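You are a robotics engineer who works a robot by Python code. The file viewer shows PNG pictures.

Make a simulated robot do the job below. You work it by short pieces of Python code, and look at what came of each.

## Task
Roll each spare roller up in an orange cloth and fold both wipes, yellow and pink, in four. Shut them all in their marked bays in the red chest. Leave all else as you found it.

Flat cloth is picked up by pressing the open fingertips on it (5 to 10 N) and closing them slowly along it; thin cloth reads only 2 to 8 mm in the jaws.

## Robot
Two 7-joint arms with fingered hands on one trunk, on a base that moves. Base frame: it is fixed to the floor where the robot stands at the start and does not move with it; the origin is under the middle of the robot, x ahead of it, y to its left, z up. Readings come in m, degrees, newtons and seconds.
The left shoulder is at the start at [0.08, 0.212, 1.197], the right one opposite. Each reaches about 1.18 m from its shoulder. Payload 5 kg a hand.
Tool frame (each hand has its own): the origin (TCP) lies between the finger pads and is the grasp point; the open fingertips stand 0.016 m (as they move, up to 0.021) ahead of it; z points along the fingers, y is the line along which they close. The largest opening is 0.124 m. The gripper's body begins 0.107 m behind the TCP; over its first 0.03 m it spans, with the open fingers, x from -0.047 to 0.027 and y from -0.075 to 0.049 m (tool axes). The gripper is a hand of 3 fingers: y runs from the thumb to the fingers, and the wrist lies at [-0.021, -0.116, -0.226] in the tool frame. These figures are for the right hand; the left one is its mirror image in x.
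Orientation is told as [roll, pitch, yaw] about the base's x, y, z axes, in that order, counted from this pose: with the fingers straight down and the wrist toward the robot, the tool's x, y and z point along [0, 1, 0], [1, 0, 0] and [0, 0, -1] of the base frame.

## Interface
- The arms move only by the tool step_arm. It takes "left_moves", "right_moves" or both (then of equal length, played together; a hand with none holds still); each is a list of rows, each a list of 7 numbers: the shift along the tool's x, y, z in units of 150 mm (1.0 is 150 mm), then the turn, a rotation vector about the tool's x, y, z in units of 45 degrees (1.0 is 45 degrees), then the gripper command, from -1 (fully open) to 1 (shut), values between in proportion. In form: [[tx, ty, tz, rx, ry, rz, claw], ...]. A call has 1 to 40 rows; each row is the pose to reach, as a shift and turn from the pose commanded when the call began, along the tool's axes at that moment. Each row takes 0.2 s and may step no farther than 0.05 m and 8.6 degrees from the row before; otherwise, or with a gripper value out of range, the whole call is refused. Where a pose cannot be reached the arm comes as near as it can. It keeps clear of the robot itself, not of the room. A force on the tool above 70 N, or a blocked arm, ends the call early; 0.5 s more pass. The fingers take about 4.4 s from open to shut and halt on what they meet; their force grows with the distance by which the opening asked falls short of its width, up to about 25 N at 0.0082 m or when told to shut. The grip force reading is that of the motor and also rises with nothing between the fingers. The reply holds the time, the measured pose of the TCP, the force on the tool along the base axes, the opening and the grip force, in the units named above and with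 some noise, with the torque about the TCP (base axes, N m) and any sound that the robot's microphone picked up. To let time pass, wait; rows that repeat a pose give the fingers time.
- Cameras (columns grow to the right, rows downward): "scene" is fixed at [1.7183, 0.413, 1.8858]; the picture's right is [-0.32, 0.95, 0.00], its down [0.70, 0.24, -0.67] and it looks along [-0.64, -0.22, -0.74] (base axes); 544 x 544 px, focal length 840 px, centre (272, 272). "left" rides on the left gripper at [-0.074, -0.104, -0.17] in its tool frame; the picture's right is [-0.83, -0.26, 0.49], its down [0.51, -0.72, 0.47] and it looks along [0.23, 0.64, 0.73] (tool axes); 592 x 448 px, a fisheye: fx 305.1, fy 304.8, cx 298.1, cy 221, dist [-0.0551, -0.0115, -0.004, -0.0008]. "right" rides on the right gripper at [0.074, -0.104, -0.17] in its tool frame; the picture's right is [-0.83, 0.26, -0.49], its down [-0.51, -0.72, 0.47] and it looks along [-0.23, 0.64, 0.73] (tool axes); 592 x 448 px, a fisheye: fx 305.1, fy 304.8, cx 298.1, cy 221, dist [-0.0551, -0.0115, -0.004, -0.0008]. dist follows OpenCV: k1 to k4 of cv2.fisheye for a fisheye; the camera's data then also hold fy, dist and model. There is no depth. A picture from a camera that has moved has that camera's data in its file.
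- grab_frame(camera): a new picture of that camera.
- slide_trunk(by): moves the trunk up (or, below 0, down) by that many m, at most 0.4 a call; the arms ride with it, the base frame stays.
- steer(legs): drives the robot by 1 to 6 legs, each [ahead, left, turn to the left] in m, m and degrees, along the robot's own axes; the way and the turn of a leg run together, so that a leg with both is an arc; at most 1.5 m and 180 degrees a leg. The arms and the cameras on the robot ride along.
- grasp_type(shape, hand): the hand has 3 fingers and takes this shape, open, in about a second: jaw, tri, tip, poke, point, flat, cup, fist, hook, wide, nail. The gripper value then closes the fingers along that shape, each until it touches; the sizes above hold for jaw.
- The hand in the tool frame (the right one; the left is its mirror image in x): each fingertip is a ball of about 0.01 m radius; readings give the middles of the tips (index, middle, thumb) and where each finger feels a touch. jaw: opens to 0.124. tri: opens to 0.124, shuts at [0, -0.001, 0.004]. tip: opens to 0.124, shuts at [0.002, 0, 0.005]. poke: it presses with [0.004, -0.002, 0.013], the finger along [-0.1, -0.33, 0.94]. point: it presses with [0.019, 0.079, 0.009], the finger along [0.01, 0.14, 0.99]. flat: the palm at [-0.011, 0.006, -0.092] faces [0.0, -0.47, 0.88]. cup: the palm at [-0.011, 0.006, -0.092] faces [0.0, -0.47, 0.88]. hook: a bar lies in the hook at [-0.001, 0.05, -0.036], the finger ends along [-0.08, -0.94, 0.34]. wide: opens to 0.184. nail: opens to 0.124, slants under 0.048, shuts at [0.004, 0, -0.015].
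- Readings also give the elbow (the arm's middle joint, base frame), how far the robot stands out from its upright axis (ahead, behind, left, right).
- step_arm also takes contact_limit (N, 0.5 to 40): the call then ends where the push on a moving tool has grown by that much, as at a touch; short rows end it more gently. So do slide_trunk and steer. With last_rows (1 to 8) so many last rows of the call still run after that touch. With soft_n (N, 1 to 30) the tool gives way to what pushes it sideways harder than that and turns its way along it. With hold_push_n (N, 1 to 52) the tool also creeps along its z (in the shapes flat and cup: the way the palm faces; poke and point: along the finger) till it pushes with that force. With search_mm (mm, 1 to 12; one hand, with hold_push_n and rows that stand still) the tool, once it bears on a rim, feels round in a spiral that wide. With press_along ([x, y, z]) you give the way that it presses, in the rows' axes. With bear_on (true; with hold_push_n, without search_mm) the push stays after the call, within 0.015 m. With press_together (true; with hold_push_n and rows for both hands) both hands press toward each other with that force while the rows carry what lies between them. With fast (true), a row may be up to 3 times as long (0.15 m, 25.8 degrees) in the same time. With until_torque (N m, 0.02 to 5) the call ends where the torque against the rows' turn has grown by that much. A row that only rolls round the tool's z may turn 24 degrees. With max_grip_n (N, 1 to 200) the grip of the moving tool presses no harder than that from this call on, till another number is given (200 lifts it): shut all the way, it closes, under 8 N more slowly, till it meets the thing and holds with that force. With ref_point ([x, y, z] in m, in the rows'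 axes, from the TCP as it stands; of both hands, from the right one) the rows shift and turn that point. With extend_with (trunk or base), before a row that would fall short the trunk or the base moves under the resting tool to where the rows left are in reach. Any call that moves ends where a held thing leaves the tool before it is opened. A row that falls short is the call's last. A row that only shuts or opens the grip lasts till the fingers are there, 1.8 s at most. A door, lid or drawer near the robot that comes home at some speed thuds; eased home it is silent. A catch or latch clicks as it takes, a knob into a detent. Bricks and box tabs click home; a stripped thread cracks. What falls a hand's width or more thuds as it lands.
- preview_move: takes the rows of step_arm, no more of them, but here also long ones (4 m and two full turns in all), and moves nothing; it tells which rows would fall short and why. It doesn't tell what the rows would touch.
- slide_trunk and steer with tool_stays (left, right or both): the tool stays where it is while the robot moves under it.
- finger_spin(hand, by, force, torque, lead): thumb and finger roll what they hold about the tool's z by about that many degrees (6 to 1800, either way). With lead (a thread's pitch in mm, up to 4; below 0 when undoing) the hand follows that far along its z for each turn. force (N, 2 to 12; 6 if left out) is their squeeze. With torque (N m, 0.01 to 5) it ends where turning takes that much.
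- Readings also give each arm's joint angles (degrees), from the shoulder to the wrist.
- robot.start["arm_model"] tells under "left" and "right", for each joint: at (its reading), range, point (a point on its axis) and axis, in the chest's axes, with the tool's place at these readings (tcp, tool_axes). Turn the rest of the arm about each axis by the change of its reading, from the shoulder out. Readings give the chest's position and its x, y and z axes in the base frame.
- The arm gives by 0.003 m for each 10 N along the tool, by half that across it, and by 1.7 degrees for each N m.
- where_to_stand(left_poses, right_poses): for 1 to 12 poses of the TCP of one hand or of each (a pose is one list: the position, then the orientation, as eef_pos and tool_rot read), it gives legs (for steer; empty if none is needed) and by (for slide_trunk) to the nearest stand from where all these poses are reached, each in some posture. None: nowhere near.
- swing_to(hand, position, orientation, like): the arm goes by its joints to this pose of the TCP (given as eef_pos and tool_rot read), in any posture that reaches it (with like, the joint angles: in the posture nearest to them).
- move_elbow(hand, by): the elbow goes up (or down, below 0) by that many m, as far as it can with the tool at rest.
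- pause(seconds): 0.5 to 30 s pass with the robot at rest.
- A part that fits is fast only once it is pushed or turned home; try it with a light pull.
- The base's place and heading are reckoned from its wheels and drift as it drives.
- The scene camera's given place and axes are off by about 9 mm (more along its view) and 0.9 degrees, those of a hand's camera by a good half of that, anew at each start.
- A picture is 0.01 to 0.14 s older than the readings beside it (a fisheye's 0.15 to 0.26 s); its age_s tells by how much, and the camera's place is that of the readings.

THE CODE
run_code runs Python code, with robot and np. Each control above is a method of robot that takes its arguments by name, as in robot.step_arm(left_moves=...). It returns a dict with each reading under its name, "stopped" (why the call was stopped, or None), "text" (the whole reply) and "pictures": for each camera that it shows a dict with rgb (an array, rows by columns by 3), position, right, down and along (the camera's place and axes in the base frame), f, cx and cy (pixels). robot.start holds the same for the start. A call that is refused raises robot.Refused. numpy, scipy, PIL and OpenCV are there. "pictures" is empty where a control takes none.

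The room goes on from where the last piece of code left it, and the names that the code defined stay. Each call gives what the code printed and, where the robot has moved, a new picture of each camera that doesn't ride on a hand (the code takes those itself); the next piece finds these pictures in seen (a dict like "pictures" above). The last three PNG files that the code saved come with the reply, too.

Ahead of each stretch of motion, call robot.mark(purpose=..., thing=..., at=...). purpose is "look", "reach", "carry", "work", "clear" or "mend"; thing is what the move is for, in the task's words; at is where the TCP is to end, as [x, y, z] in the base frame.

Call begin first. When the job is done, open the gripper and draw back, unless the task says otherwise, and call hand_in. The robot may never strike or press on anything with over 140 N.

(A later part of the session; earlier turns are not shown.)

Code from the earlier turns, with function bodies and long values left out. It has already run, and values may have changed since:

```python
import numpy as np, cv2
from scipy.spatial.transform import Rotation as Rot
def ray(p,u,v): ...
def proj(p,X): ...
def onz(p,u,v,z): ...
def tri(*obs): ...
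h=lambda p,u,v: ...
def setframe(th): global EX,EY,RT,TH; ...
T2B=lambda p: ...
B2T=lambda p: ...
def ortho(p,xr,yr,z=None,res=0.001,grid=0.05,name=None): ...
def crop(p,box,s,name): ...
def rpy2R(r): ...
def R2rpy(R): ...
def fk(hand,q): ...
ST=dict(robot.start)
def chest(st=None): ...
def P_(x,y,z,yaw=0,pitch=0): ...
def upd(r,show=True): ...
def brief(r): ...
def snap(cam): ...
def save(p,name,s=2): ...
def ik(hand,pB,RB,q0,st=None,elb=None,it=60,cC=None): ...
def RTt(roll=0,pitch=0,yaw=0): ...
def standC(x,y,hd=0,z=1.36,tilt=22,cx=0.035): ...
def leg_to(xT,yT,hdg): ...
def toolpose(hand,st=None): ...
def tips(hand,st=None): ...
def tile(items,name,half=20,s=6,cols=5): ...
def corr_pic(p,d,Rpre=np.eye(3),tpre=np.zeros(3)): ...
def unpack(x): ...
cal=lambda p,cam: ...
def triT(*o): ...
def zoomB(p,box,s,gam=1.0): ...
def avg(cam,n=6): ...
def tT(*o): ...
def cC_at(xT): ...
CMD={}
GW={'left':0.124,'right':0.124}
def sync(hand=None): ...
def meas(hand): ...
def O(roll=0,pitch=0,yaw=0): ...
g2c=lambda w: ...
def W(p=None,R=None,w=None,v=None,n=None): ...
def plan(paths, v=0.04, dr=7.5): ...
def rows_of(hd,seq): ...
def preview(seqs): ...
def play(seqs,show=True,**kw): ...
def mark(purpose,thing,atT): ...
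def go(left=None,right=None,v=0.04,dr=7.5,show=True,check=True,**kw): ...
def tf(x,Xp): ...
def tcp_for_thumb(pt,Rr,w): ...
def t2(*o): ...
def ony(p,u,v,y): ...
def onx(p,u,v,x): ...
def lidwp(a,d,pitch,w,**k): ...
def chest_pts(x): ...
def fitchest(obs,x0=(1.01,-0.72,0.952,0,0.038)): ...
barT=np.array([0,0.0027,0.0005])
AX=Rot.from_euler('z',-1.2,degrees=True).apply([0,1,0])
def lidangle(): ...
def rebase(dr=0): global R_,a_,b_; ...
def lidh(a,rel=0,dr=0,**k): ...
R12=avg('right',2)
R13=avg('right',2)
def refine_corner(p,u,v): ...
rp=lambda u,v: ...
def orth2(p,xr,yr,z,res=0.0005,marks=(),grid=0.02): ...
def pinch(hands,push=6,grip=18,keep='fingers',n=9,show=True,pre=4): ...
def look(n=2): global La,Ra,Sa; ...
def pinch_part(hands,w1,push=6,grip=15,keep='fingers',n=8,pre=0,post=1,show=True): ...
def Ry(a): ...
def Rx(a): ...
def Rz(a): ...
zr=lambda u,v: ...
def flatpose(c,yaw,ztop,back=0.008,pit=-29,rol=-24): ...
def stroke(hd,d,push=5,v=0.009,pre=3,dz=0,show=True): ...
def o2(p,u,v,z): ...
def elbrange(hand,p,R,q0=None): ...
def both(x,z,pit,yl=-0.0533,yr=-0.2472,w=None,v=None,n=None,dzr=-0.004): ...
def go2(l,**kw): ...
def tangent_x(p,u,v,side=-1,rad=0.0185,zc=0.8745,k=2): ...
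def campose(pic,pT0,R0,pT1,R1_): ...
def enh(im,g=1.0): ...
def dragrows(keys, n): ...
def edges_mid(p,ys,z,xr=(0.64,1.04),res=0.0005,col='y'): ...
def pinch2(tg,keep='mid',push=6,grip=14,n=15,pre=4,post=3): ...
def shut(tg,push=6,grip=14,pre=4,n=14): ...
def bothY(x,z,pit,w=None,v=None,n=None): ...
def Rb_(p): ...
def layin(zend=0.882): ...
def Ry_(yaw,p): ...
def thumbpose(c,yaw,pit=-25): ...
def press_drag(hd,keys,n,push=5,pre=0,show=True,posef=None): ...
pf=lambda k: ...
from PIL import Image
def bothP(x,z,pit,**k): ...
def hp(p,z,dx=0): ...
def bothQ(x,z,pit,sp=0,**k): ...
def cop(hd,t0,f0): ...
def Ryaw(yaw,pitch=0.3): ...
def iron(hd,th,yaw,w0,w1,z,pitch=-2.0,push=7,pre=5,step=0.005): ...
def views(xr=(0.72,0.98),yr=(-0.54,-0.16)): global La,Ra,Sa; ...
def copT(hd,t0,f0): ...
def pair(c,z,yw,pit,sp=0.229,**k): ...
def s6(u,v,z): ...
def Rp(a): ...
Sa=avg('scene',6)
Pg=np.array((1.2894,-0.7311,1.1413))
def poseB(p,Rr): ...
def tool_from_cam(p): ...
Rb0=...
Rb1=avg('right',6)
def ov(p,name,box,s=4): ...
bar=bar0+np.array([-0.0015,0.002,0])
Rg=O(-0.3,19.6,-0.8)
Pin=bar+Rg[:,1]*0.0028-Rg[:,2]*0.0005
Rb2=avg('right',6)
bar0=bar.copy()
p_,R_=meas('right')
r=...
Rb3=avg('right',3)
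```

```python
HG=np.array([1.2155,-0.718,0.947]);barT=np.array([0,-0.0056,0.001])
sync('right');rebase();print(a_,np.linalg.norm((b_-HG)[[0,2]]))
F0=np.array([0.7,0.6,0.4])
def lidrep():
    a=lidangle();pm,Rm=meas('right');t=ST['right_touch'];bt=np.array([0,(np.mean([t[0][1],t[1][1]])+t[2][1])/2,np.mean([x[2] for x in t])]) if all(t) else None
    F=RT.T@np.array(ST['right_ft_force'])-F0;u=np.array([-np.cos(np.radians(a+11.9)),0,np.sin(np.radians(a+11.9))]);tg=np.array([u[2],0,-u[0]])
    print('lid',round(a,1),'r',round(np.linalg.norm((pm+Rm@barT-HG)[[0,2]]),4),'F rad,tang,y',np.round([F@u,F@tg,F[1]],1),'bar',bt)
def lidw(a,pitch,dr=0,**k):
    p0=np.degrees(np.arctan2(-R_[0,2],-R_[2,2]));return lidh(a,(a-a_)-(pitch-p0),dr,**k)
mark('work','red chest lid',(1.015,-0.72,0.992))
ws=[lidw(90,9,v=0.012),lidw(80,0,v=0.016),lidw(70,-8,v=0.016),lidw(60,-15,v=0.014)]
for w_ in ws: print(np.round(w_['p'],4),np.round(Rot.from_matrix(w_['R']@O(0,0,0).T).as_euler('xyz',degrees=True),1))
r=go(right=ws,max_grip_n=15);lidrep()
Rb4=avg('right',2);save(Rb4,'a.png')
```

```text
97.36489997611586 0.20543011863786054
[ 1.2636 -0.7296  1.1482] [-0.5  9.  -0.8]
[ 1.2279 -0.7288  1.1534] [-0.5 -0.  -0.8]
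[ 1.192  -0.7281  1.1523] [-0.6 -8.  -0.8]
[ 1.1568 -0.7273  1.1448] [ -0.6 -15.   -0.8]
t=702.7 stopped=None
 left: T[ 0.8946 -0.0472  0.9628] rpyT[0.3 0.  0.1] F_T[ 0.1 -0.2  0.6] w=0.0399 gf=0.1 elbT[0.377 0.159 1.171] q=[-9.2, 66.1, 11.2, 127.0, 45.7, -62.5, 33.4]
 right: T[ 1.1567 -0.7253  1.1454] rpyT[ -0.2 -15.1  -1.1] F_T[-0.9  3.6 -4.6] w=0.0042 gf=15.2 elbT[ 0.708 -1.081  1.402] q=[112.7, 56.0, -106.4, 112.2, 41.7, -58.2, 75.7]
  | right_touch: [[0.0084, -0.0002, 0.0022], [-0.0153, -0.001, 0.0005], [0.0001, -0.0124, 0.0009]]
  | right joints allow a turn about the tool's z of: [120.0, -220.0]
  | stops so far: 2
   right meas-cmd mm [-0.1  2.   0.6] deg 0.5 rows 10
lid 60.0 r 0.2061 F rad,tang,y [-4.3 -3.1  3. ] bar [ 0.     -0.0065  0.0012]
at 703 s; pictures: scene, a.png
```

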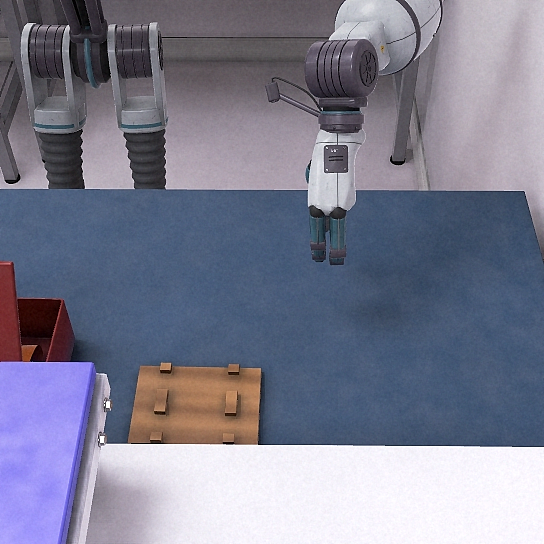

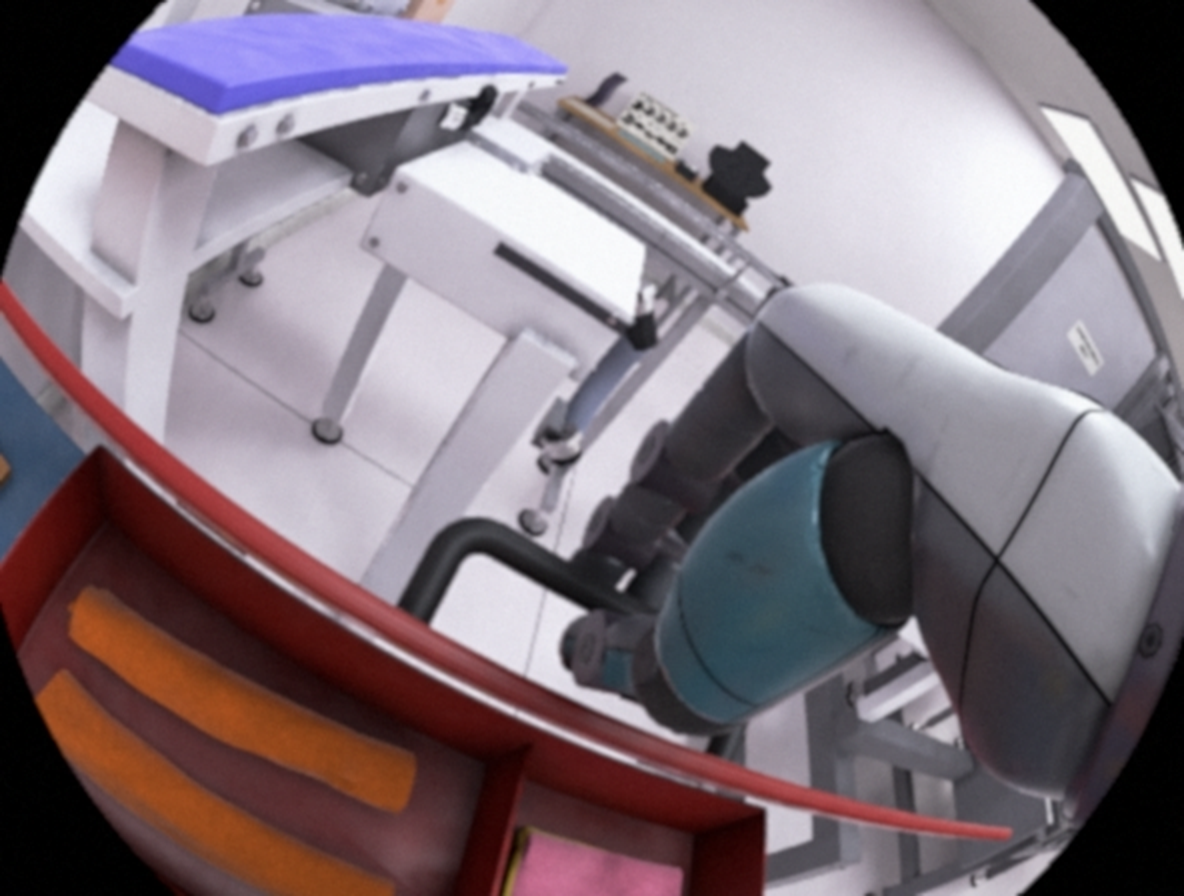

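```python
def lidfromcmd():
    global b_,R_,a_
    pm,Rm=CMD['right'];b_=pm+Rm@barT;R_=Rm;b=b_-HG;a_=np.degrees(np.arctan2(b[2],-b[0]))-11.9
lidfromcmd()
def adj(w_,dy): w_['p']=w_['p']+[0,dy,0];return w_
ws=[adj(lidw(50,-21,-0.0008,v=0.016),0.002),adj(lidw(38,-28,-0.001,v=0.016),0.003),adj(lidw(25,-34,-0.001,v=0.014),0.004)]
r=go(right=ws,max_grip_n=15);lidrep()
```

```text
t=704.9 stopped=None
 left: T[ 0.8948 -0.0477  0.9628] rpyT[0.3 0.1 0.1] F_T[ 0.1 -0.3  0.6] w=0.0399 gf=0.0 elbT[0.377 0.16  1.17 ] q=[-9.2, 66.2, 11.4, 127.1, 45.8, -62.6, 33.4]
 right: T[ 1.0559 -0.7211  1.0738] rpyT[ -0.3 -33.9  -1.3] F_T[-0.6  0.6 -5.5] w=0.0033 gf=15.2 elbT[ 0.655 -1.119  1.328] q=[98.3, 64.0, -109.4, 130.9, -2.4, -67.5, 99.6]
  | right_touch: [[0.008, -0.0018, 0.0004], [-0.0148, -0.0018, 0.0016], [-0.0004, -0.0122, -0.0006]]
  | right joints allow a turn about the tool's z of: [90.0, -70.0]
  | stops so far: 2
   right meas-cmd mm [-0.1  0.1 -0.1] deg 0.5 rows 9
lid 25.0 r 0.2047 F rad,tang,y [-2.5 -5.5 -0. ] bar [ 0.     -0.007   0.0005]
at 705 s; pictures: scene
```

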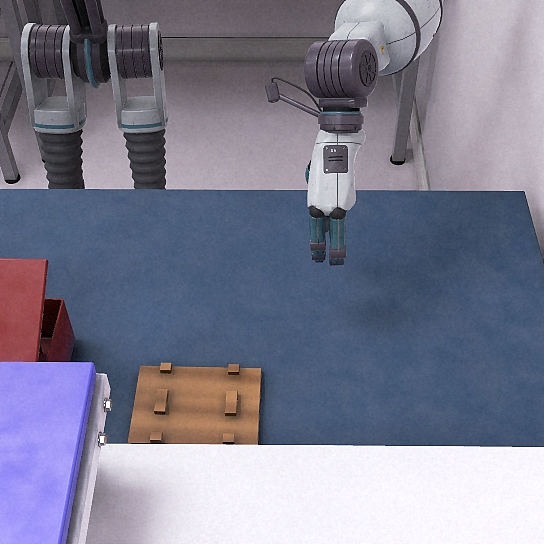

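```python
lidfromcmd()
r=go(right=[adj(lidw(14,-40,-0.0005,v=0.014),0.0005),adj(lidw(4,-45,-0.0007,v=0.009),0.001)],max_grip_n=15);lidrep()
if r and not r['stopped']:
    lidfromcmd()
    r=go(right=[lidw(-1.2,-47,0,v=0.002)],max_grip_n=15,contact_limit=5);lidrep();print(r['text'][:300])
Rb5=avg('right',3);save(Rb5,'a.png')
```

```text
t=706.8 stopped=None
 left: T[ 0.8946 -0.0477  0.9629] rpyT[0.4 0.1 0.1] F_T[0.  0.  0.5] w=0.0399 gf=0.1 elbT[0.377 0.16  1.171] q=[-9.2, 66.2, 11.5, 127.2, 45.8, -62.6, 33.4]
 right: T[ 1.0234 -0.7194  1.0079] rpyT[ -0.3 -44.8  -1.3] F_T[ 0.7 -1.1 -5.5] w=0.003 gf=15.5 elbT[ 0.652 -1.113  1.275] q=[86.7, 62.5, -113.9, 129.8, -29.1, -75.1, 111.3]
  | right_touch: [[0.0081, -0.0007, -0.0017], [-0.015, -0.0017, 0.0], [-0.0011, -0.0128, -0.0009]]
  | right joints allow a turn about the tool's z of: [80.0, -90.0]
  | stops so far: 2
   right meas-cmd mm [0.8 0.1 0.3] deg 0.5 rows 7
lid 4.2 r 0.2033 F rad,tang,y [-1.7 -5.7 -1.7] bar [ 0.     -0.007  -0.0009]
t=709.1 stopped=None
 left: T[ 0.8948 -0.0474  0.9625] rpyT[0.4 0.1 0.1] F_T[-0.1 -0.1  0.4] w=0.0399 gf=0.1 elbT[0.377 0.16  1.17 ] q=[-9.2, 66.2, 11.5, 127.2, 45.8, -62.6, 33.4]
 right: T[ 1.0194 -0.7193  0.9915] rpyT[ -1.1 -47.   -0.6] F_T[ 2.5 -0.7 -3.4] w=0.0033 gf=15.0 elbT[ 0.653 -1.11   1.262] q=[83.8, 61.7, -114.2, 128.4, -34.1, -76.6, 112.9]
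  | right_touch: [[0.0078, -0.0008, -0.0014], [-0.0152, -0.0012, -0.0012], [-0.0009, -0.012, -0.0012]]
  | right joints allow a turn about the tool's z of: [70.0, -90.0]
  | heard: thud
  | stops so far: 2
   right meas-cmd mm [1.2 0.  1.8] deg 0.1 rows 10
lid -0.6 r 0.2031 F rad,tang,y [-2.5 -3.4 -1.3] bar [ 0.     -0.0065 -0.0013]
t: 709.1
left_eef_pos: [0.8703, 0.2132, 0.9625]
left_tool_rot: [0.4, 0.1, 16.9]
left_ft_force: [-0.1, -0.1, 0.4]
left_wrist_torque: [0.01, 0.03, 0.03]
left_grip_width: 0.0399
left_gripper_force: 0.1
left_shape: jaw
left_fingertips: [[-0.0085, 0.0303, 0.0053], [0.0163, 0.0303, 0.0049], [0.0002, -0.03
at 709 s; pictures: scene, a.png
```

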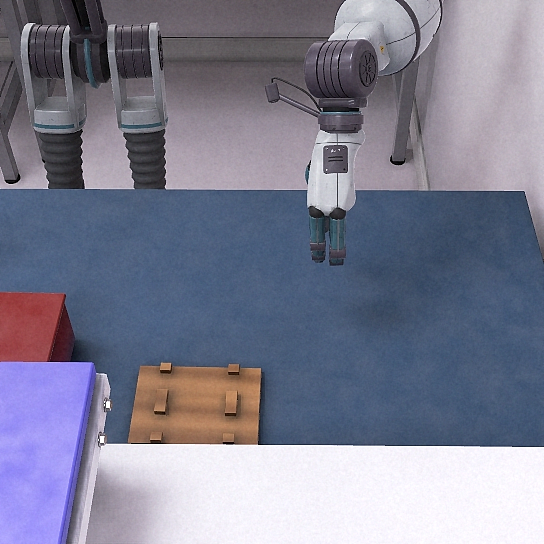

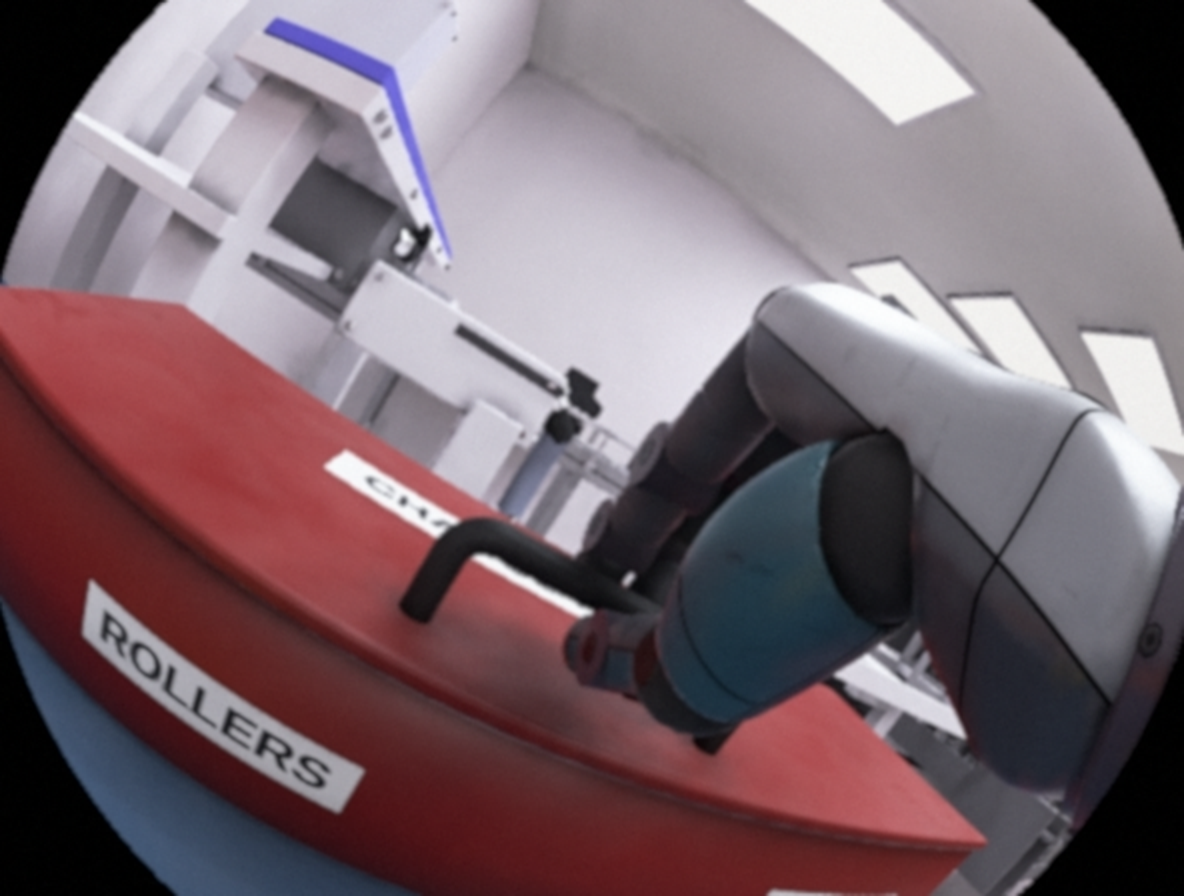

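```python
print([l for l in r['text'].split('\n') if 'heard' in l or 'stop' in l])
p,Rc=CMD['right']
r=go(right=[W(p+[0.0005,0,-0.002],Rc,n=3)],max_grip_n=15);lidrep()
```

```text
['heard: thud', 'stops so far: 2']
t=710.2 stopped=None
 left: T[ 0.8944 -0.0471  0.9622] rpyT[0.3 0.1 0.1] F_T[-0.1 -0.1  0.8] w=0.0399 gf=0.1 elbT[0.377 0.16  1.17 ] q=[-9.2, 66.2, 11.4, 127.1, 45.7, -62.6, 33.4]
 right: T[ 1.0188 -0.7195  0.9898] rpyT[ -1.1 -46.9  -0.7] F_T[ 1.8 -1.1 -0.1] w=0.003 gf=15.6 elbT[ 0.653 -1.109  1.261] q=[83.6, 61.7, -114.2, 128.2, -34.2, -76.5, 112.9]
  | right_touch: [[0.0079, 0.0008, -0.0021], [-0.0151, 0.0002, -0.0006], [-0.0011, -0.0097, -0.0017]]
  | right joints allow a turn about the tool's z of: [70.0, -90.0]
  | stops so far: 2
   right meas-cmd mm [ 0.2 -0.1  2.1] deg 0.2 rows 3
lid -1.1 r 0.2034 F rad,tang,y [-1.1 -0.3 -1.7] bar [ 0.     -0.0046 -0.0015]
at 710 s; pictures: scene
```

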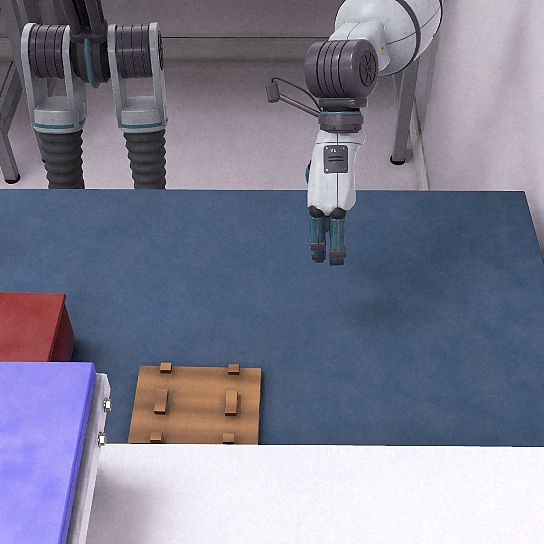

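```python
sync()
p,Rc=CMD['right'];pl,Rl=CMD['left'];GW['right']=0.006
mark('clear','red chest lid',(0.925,-0.725,1.10))
R=[W(p-Rc[:,1]*0.002,Rc,w=0.026,n=6),W(p-Rc[:,1]*0.002-Rc[:,2]*0.04,Rc,w=0.03,v=0.012),W((0.955,-0.722,1.06),O(0,-36,-1),w=0.065,v=0.016,n=6),W((0.925,-0.725,1.10),O(0,-18,-1),w=0.124,n=11)]
L=[W(pl,Rl,w=0.06),W(pl,Rl,w=0.075),W(pl+[-0.01,0,0.01],Rl,w=0.1),W(pl+[-0.035,0,0.035],Rl,w=0.124)]
r=go(left=L,right=R)
look(4)
Image.fromarray(zoomB(Sa,(0,180,300,460),3)).save('c.png')
```

```text
PREVIEW: right hand would fall short: row 19, 20, 21, 22, 23, 24, 25, 26, 27 (row 19: joint 4 at its end (1 is at the shoulder); short by 0.008 m and 2.0 degrees; the last pose is in reach with the trunk moved by -0.35 m; with extend_with the robot looks for a place from which the rows are in reach)
left fingertips at the last pose, as now bent (base frame): [[0.868, 0.203, 0.993], [0.86, 0.227, 0.993], [0.807, 0.194, 0.994]]
right fingertips at the last pose, as now bent (base frame): [[1.099, -0.417, 1.096], [1.106, -0.439, 1.097], [1.08, -0.431, 1.091]]
at 710 s; pictures: scene, a.png, b.png, c.png
```

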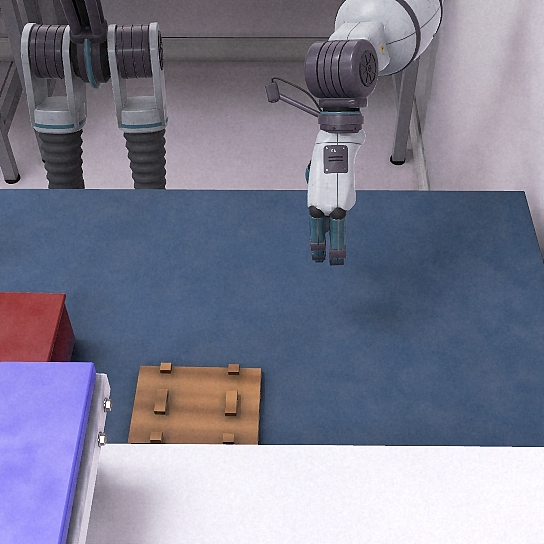

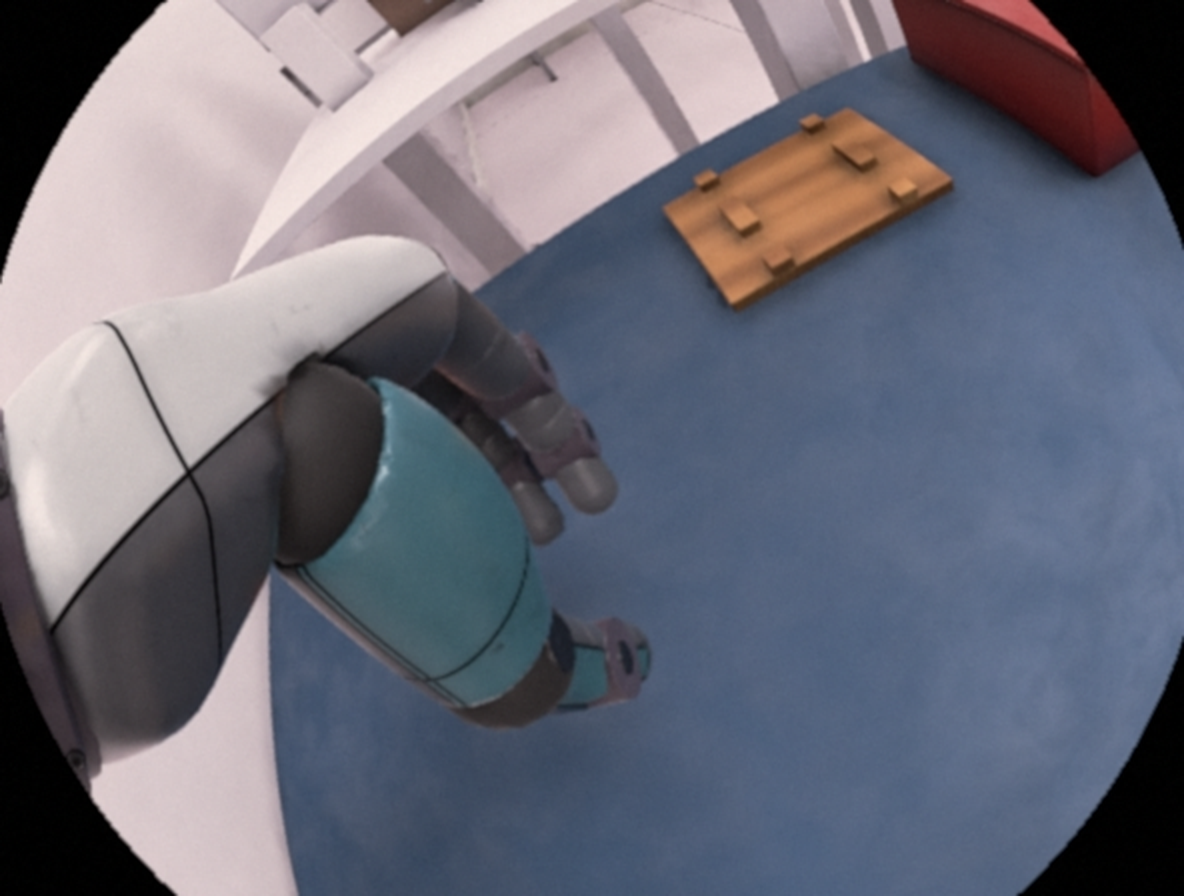

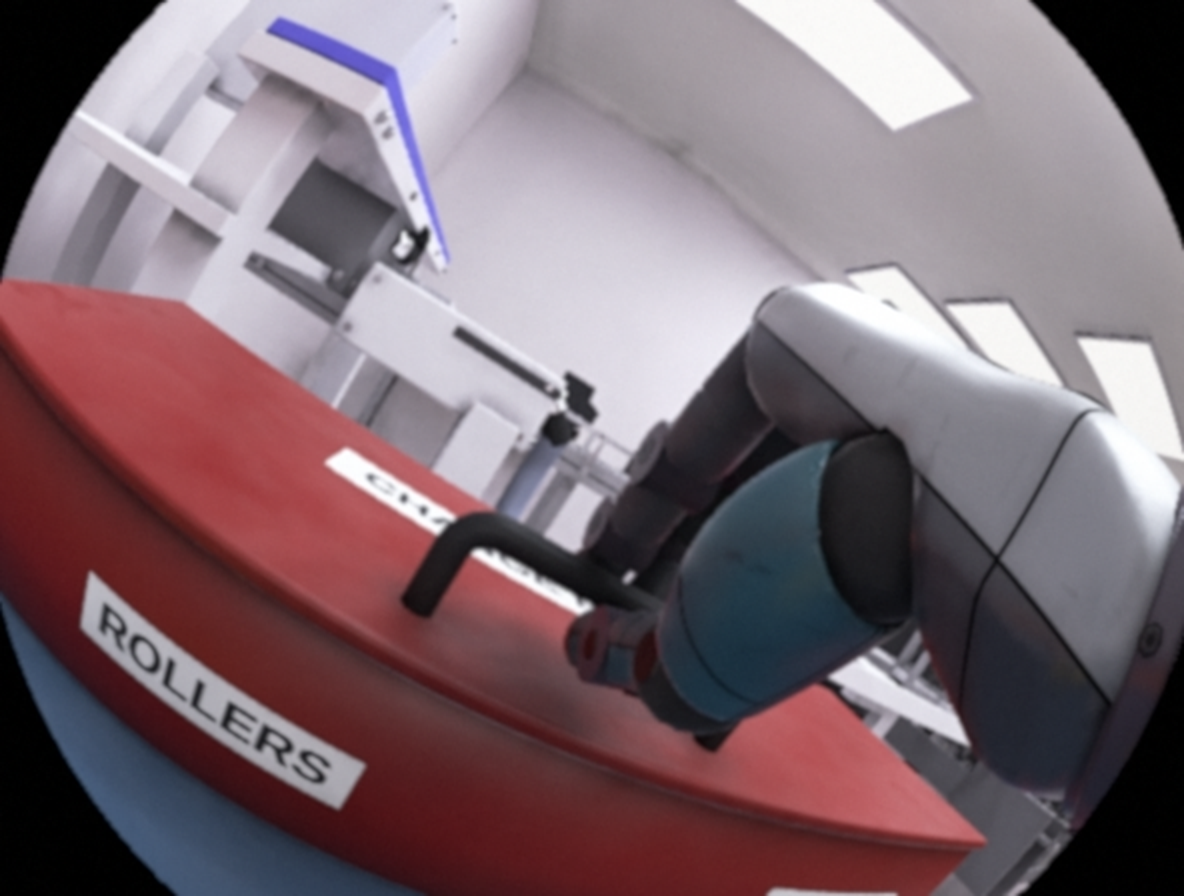

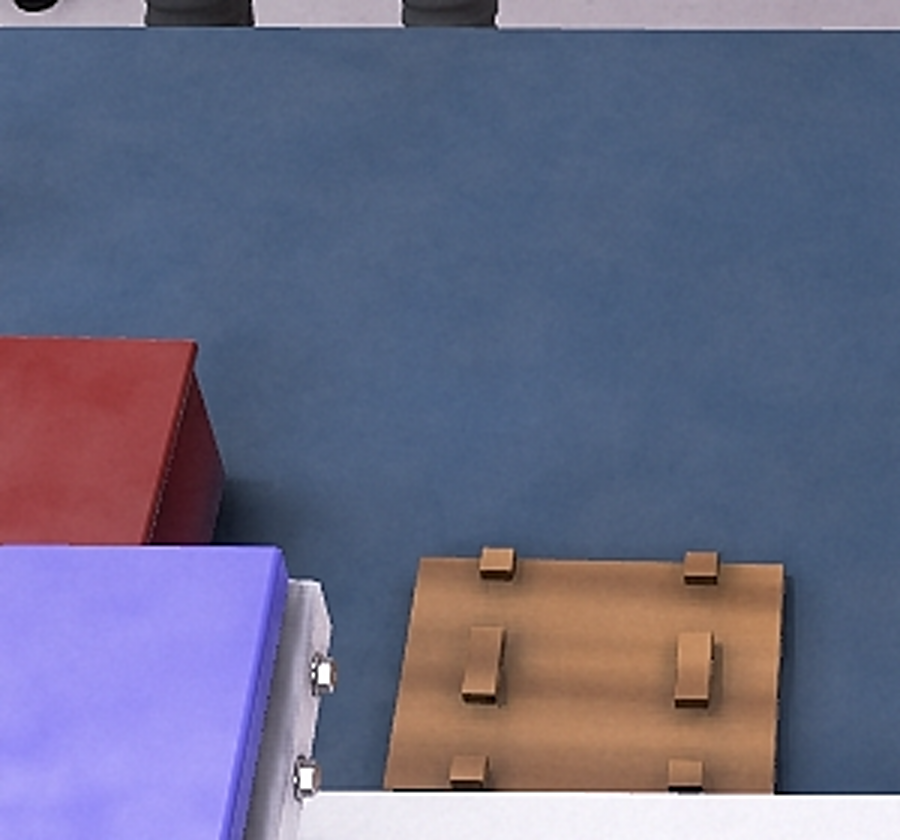

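```python
mark('clear','red chest lid',(0.965,-0.74,1.16))
R=[W(p-Rc[:,1]*0.002,Rc,w=0.026,n=6),W(p-Rc[:,1]*0.002-Rc[:,2]*0.038,Rc,w=0.03,v=0.012),W((0.978,-0.725,1.075),O(0,-28,-1),w=0.06,v=0.016,n=6),W((0.965,-0.74,1.16),O(0,-6,-1),w=0.124,n=12)]
r=go(left=L,right=R)
look(4)
```

```text
t=718.6 stopped=None
 left: T[ 0.8595 -0.0477  0.998 ] rpyT[0.3 0.  0.1] F_T[ 0.1 -0.3  0.5] w=0.1164 gf=0.0 elbT[0.343 0.154 1.168] q=[-17.4, 63.8, 23.9, 132.7, 48.9, -66.8, 31.2]
 right: T[ 0.965  -0.7405  1.1594] rpyT[ 0.1 -6.  -0.7] F_T[ 0.3  0.  -0.4] w=0.1146 gf=0.0 elbT[ 0.604 -1.143  1.391] q=[115.2, 70.7, -101.8, 135.7, 52.2, -71.2, 73.5]
  | left joints allow a turn about the tool's z of: [220.0, -70.0]
  | right joints allow a turn about the tool's z of: [100.0, -240.0]
  | stops so far: 2
   left meas-cmd mm [ 0.2 -0.6  0.8] deg 0.1 rows 28
   right meas-cmd mm [-0.  -0.5 -0.6] deg 0.3 rows 28
at 721 s; pictures: scene, a.png, b.png
```

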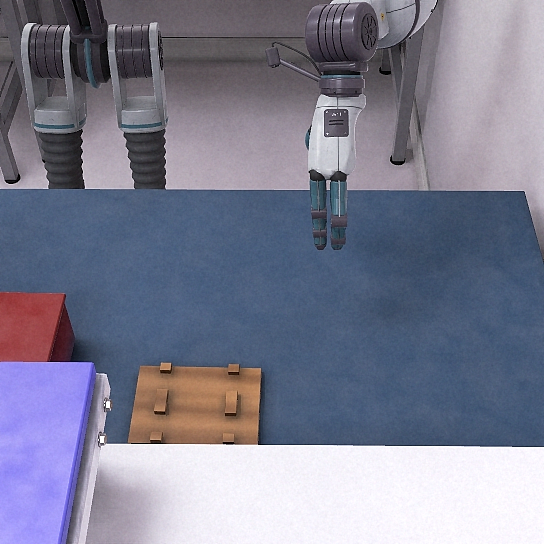

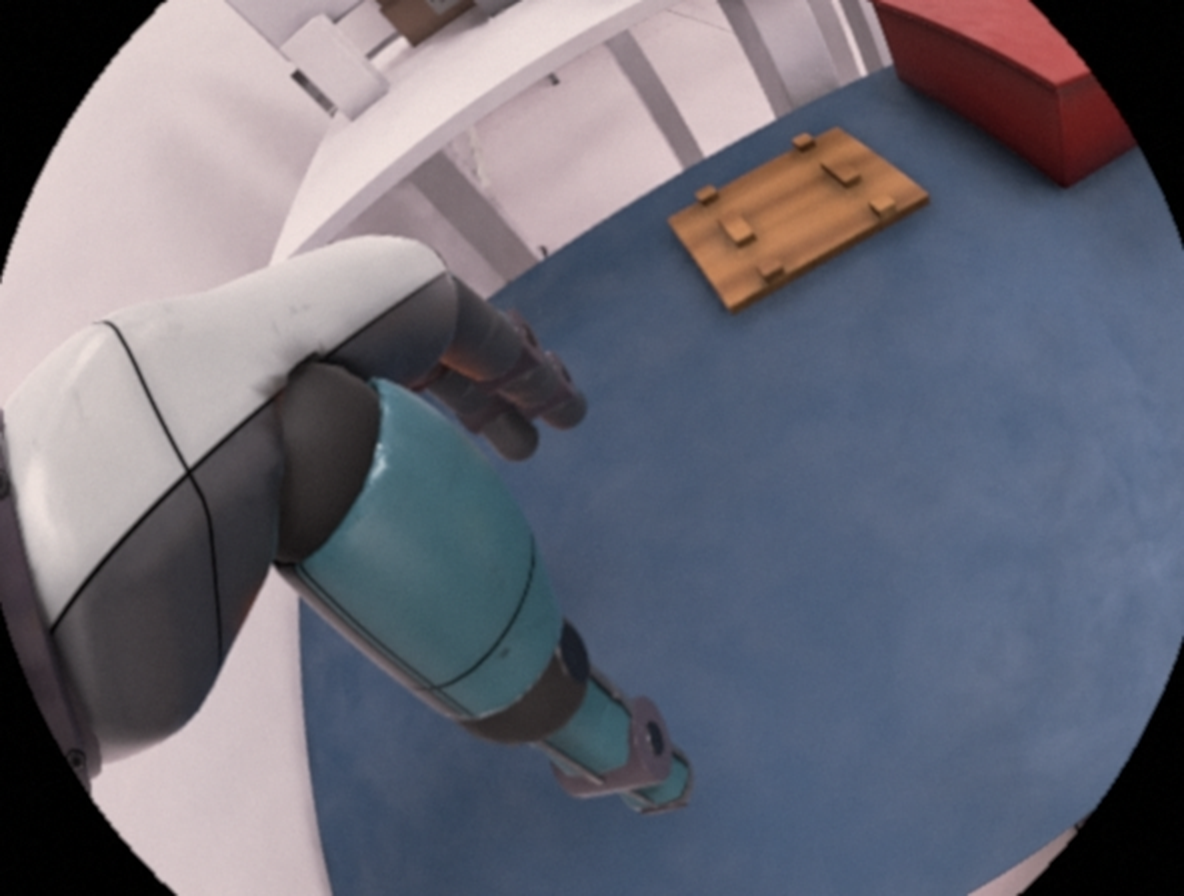

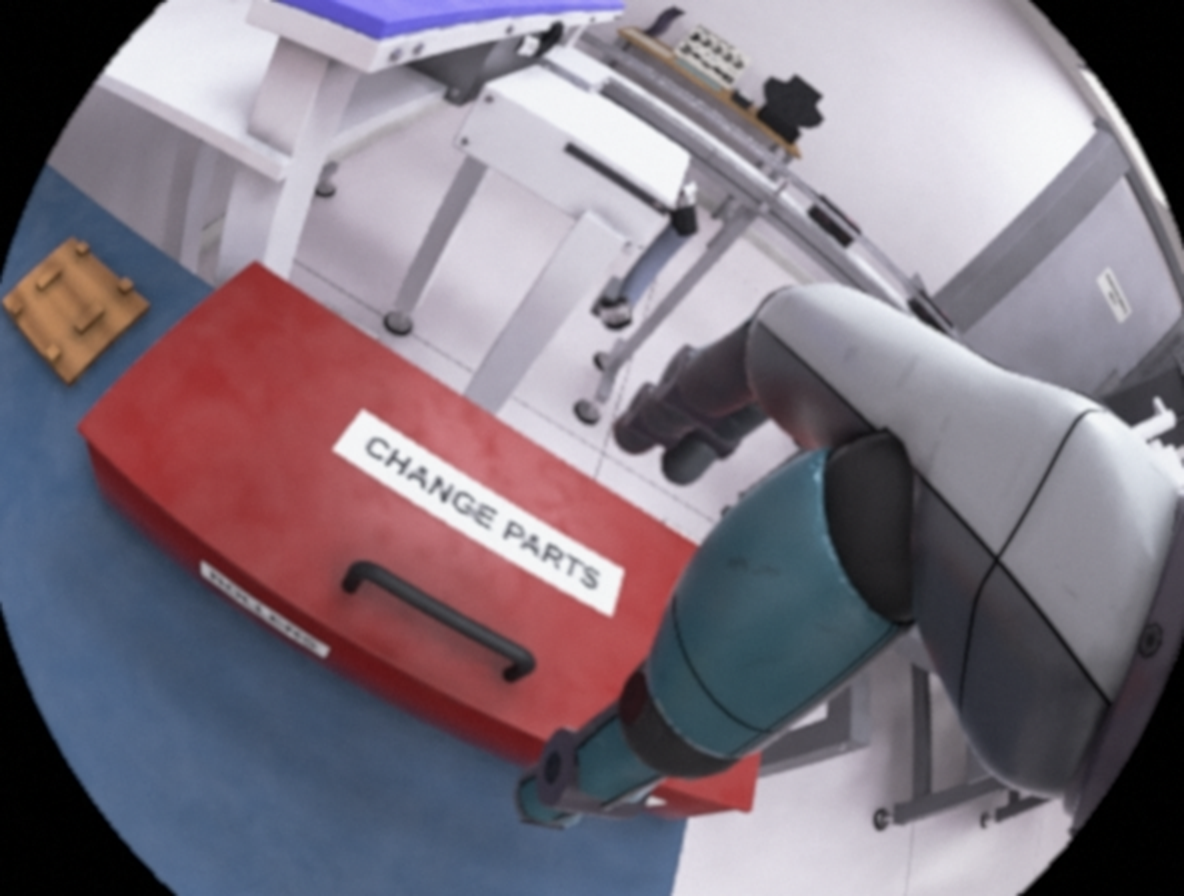

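```python
S0=robot.start['pictures']['scene']
Image.fromarray(np.hstack([zoomB(S0,(0,170,544,470),1.3),zoomB(Sa,(0,170,544,470),1.3)])).save('a.png')
Image.fromarray(np.hstack([zoomB(S0,(0,270,280,450),2.5),zoomB(Sa,(0,270,280,450),2.5)])).save('b.png')
```

```text
at 721 s; pictures: a.png, b.png
```

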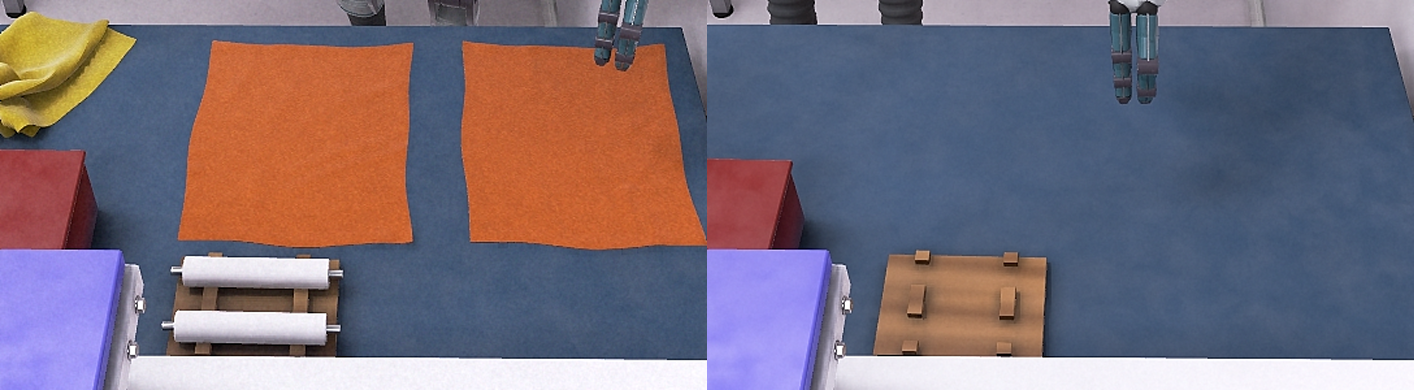

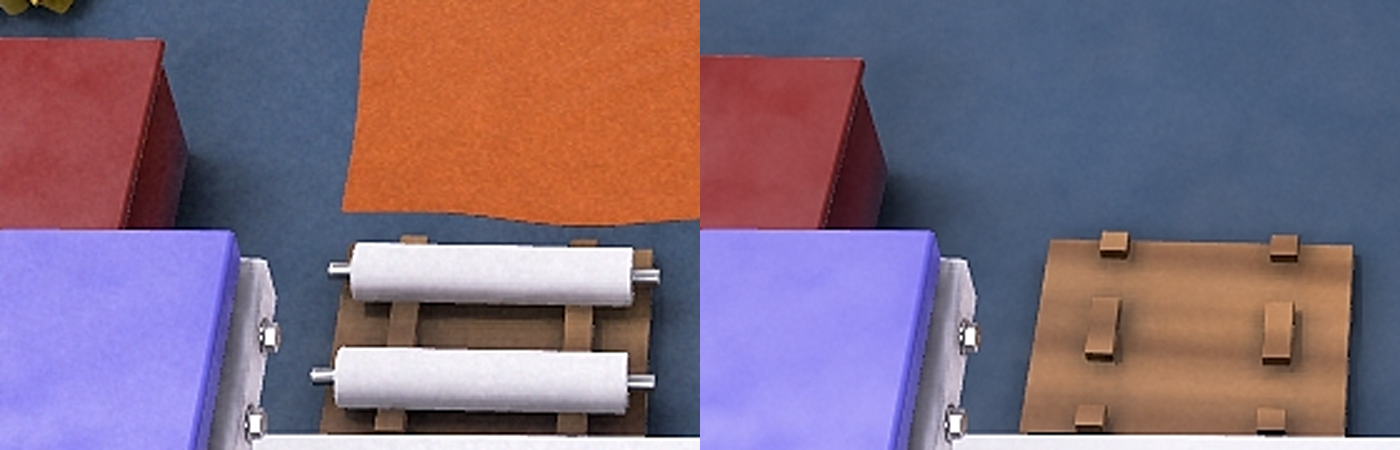

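Request:
hand_in()

```text
Handed in.
```

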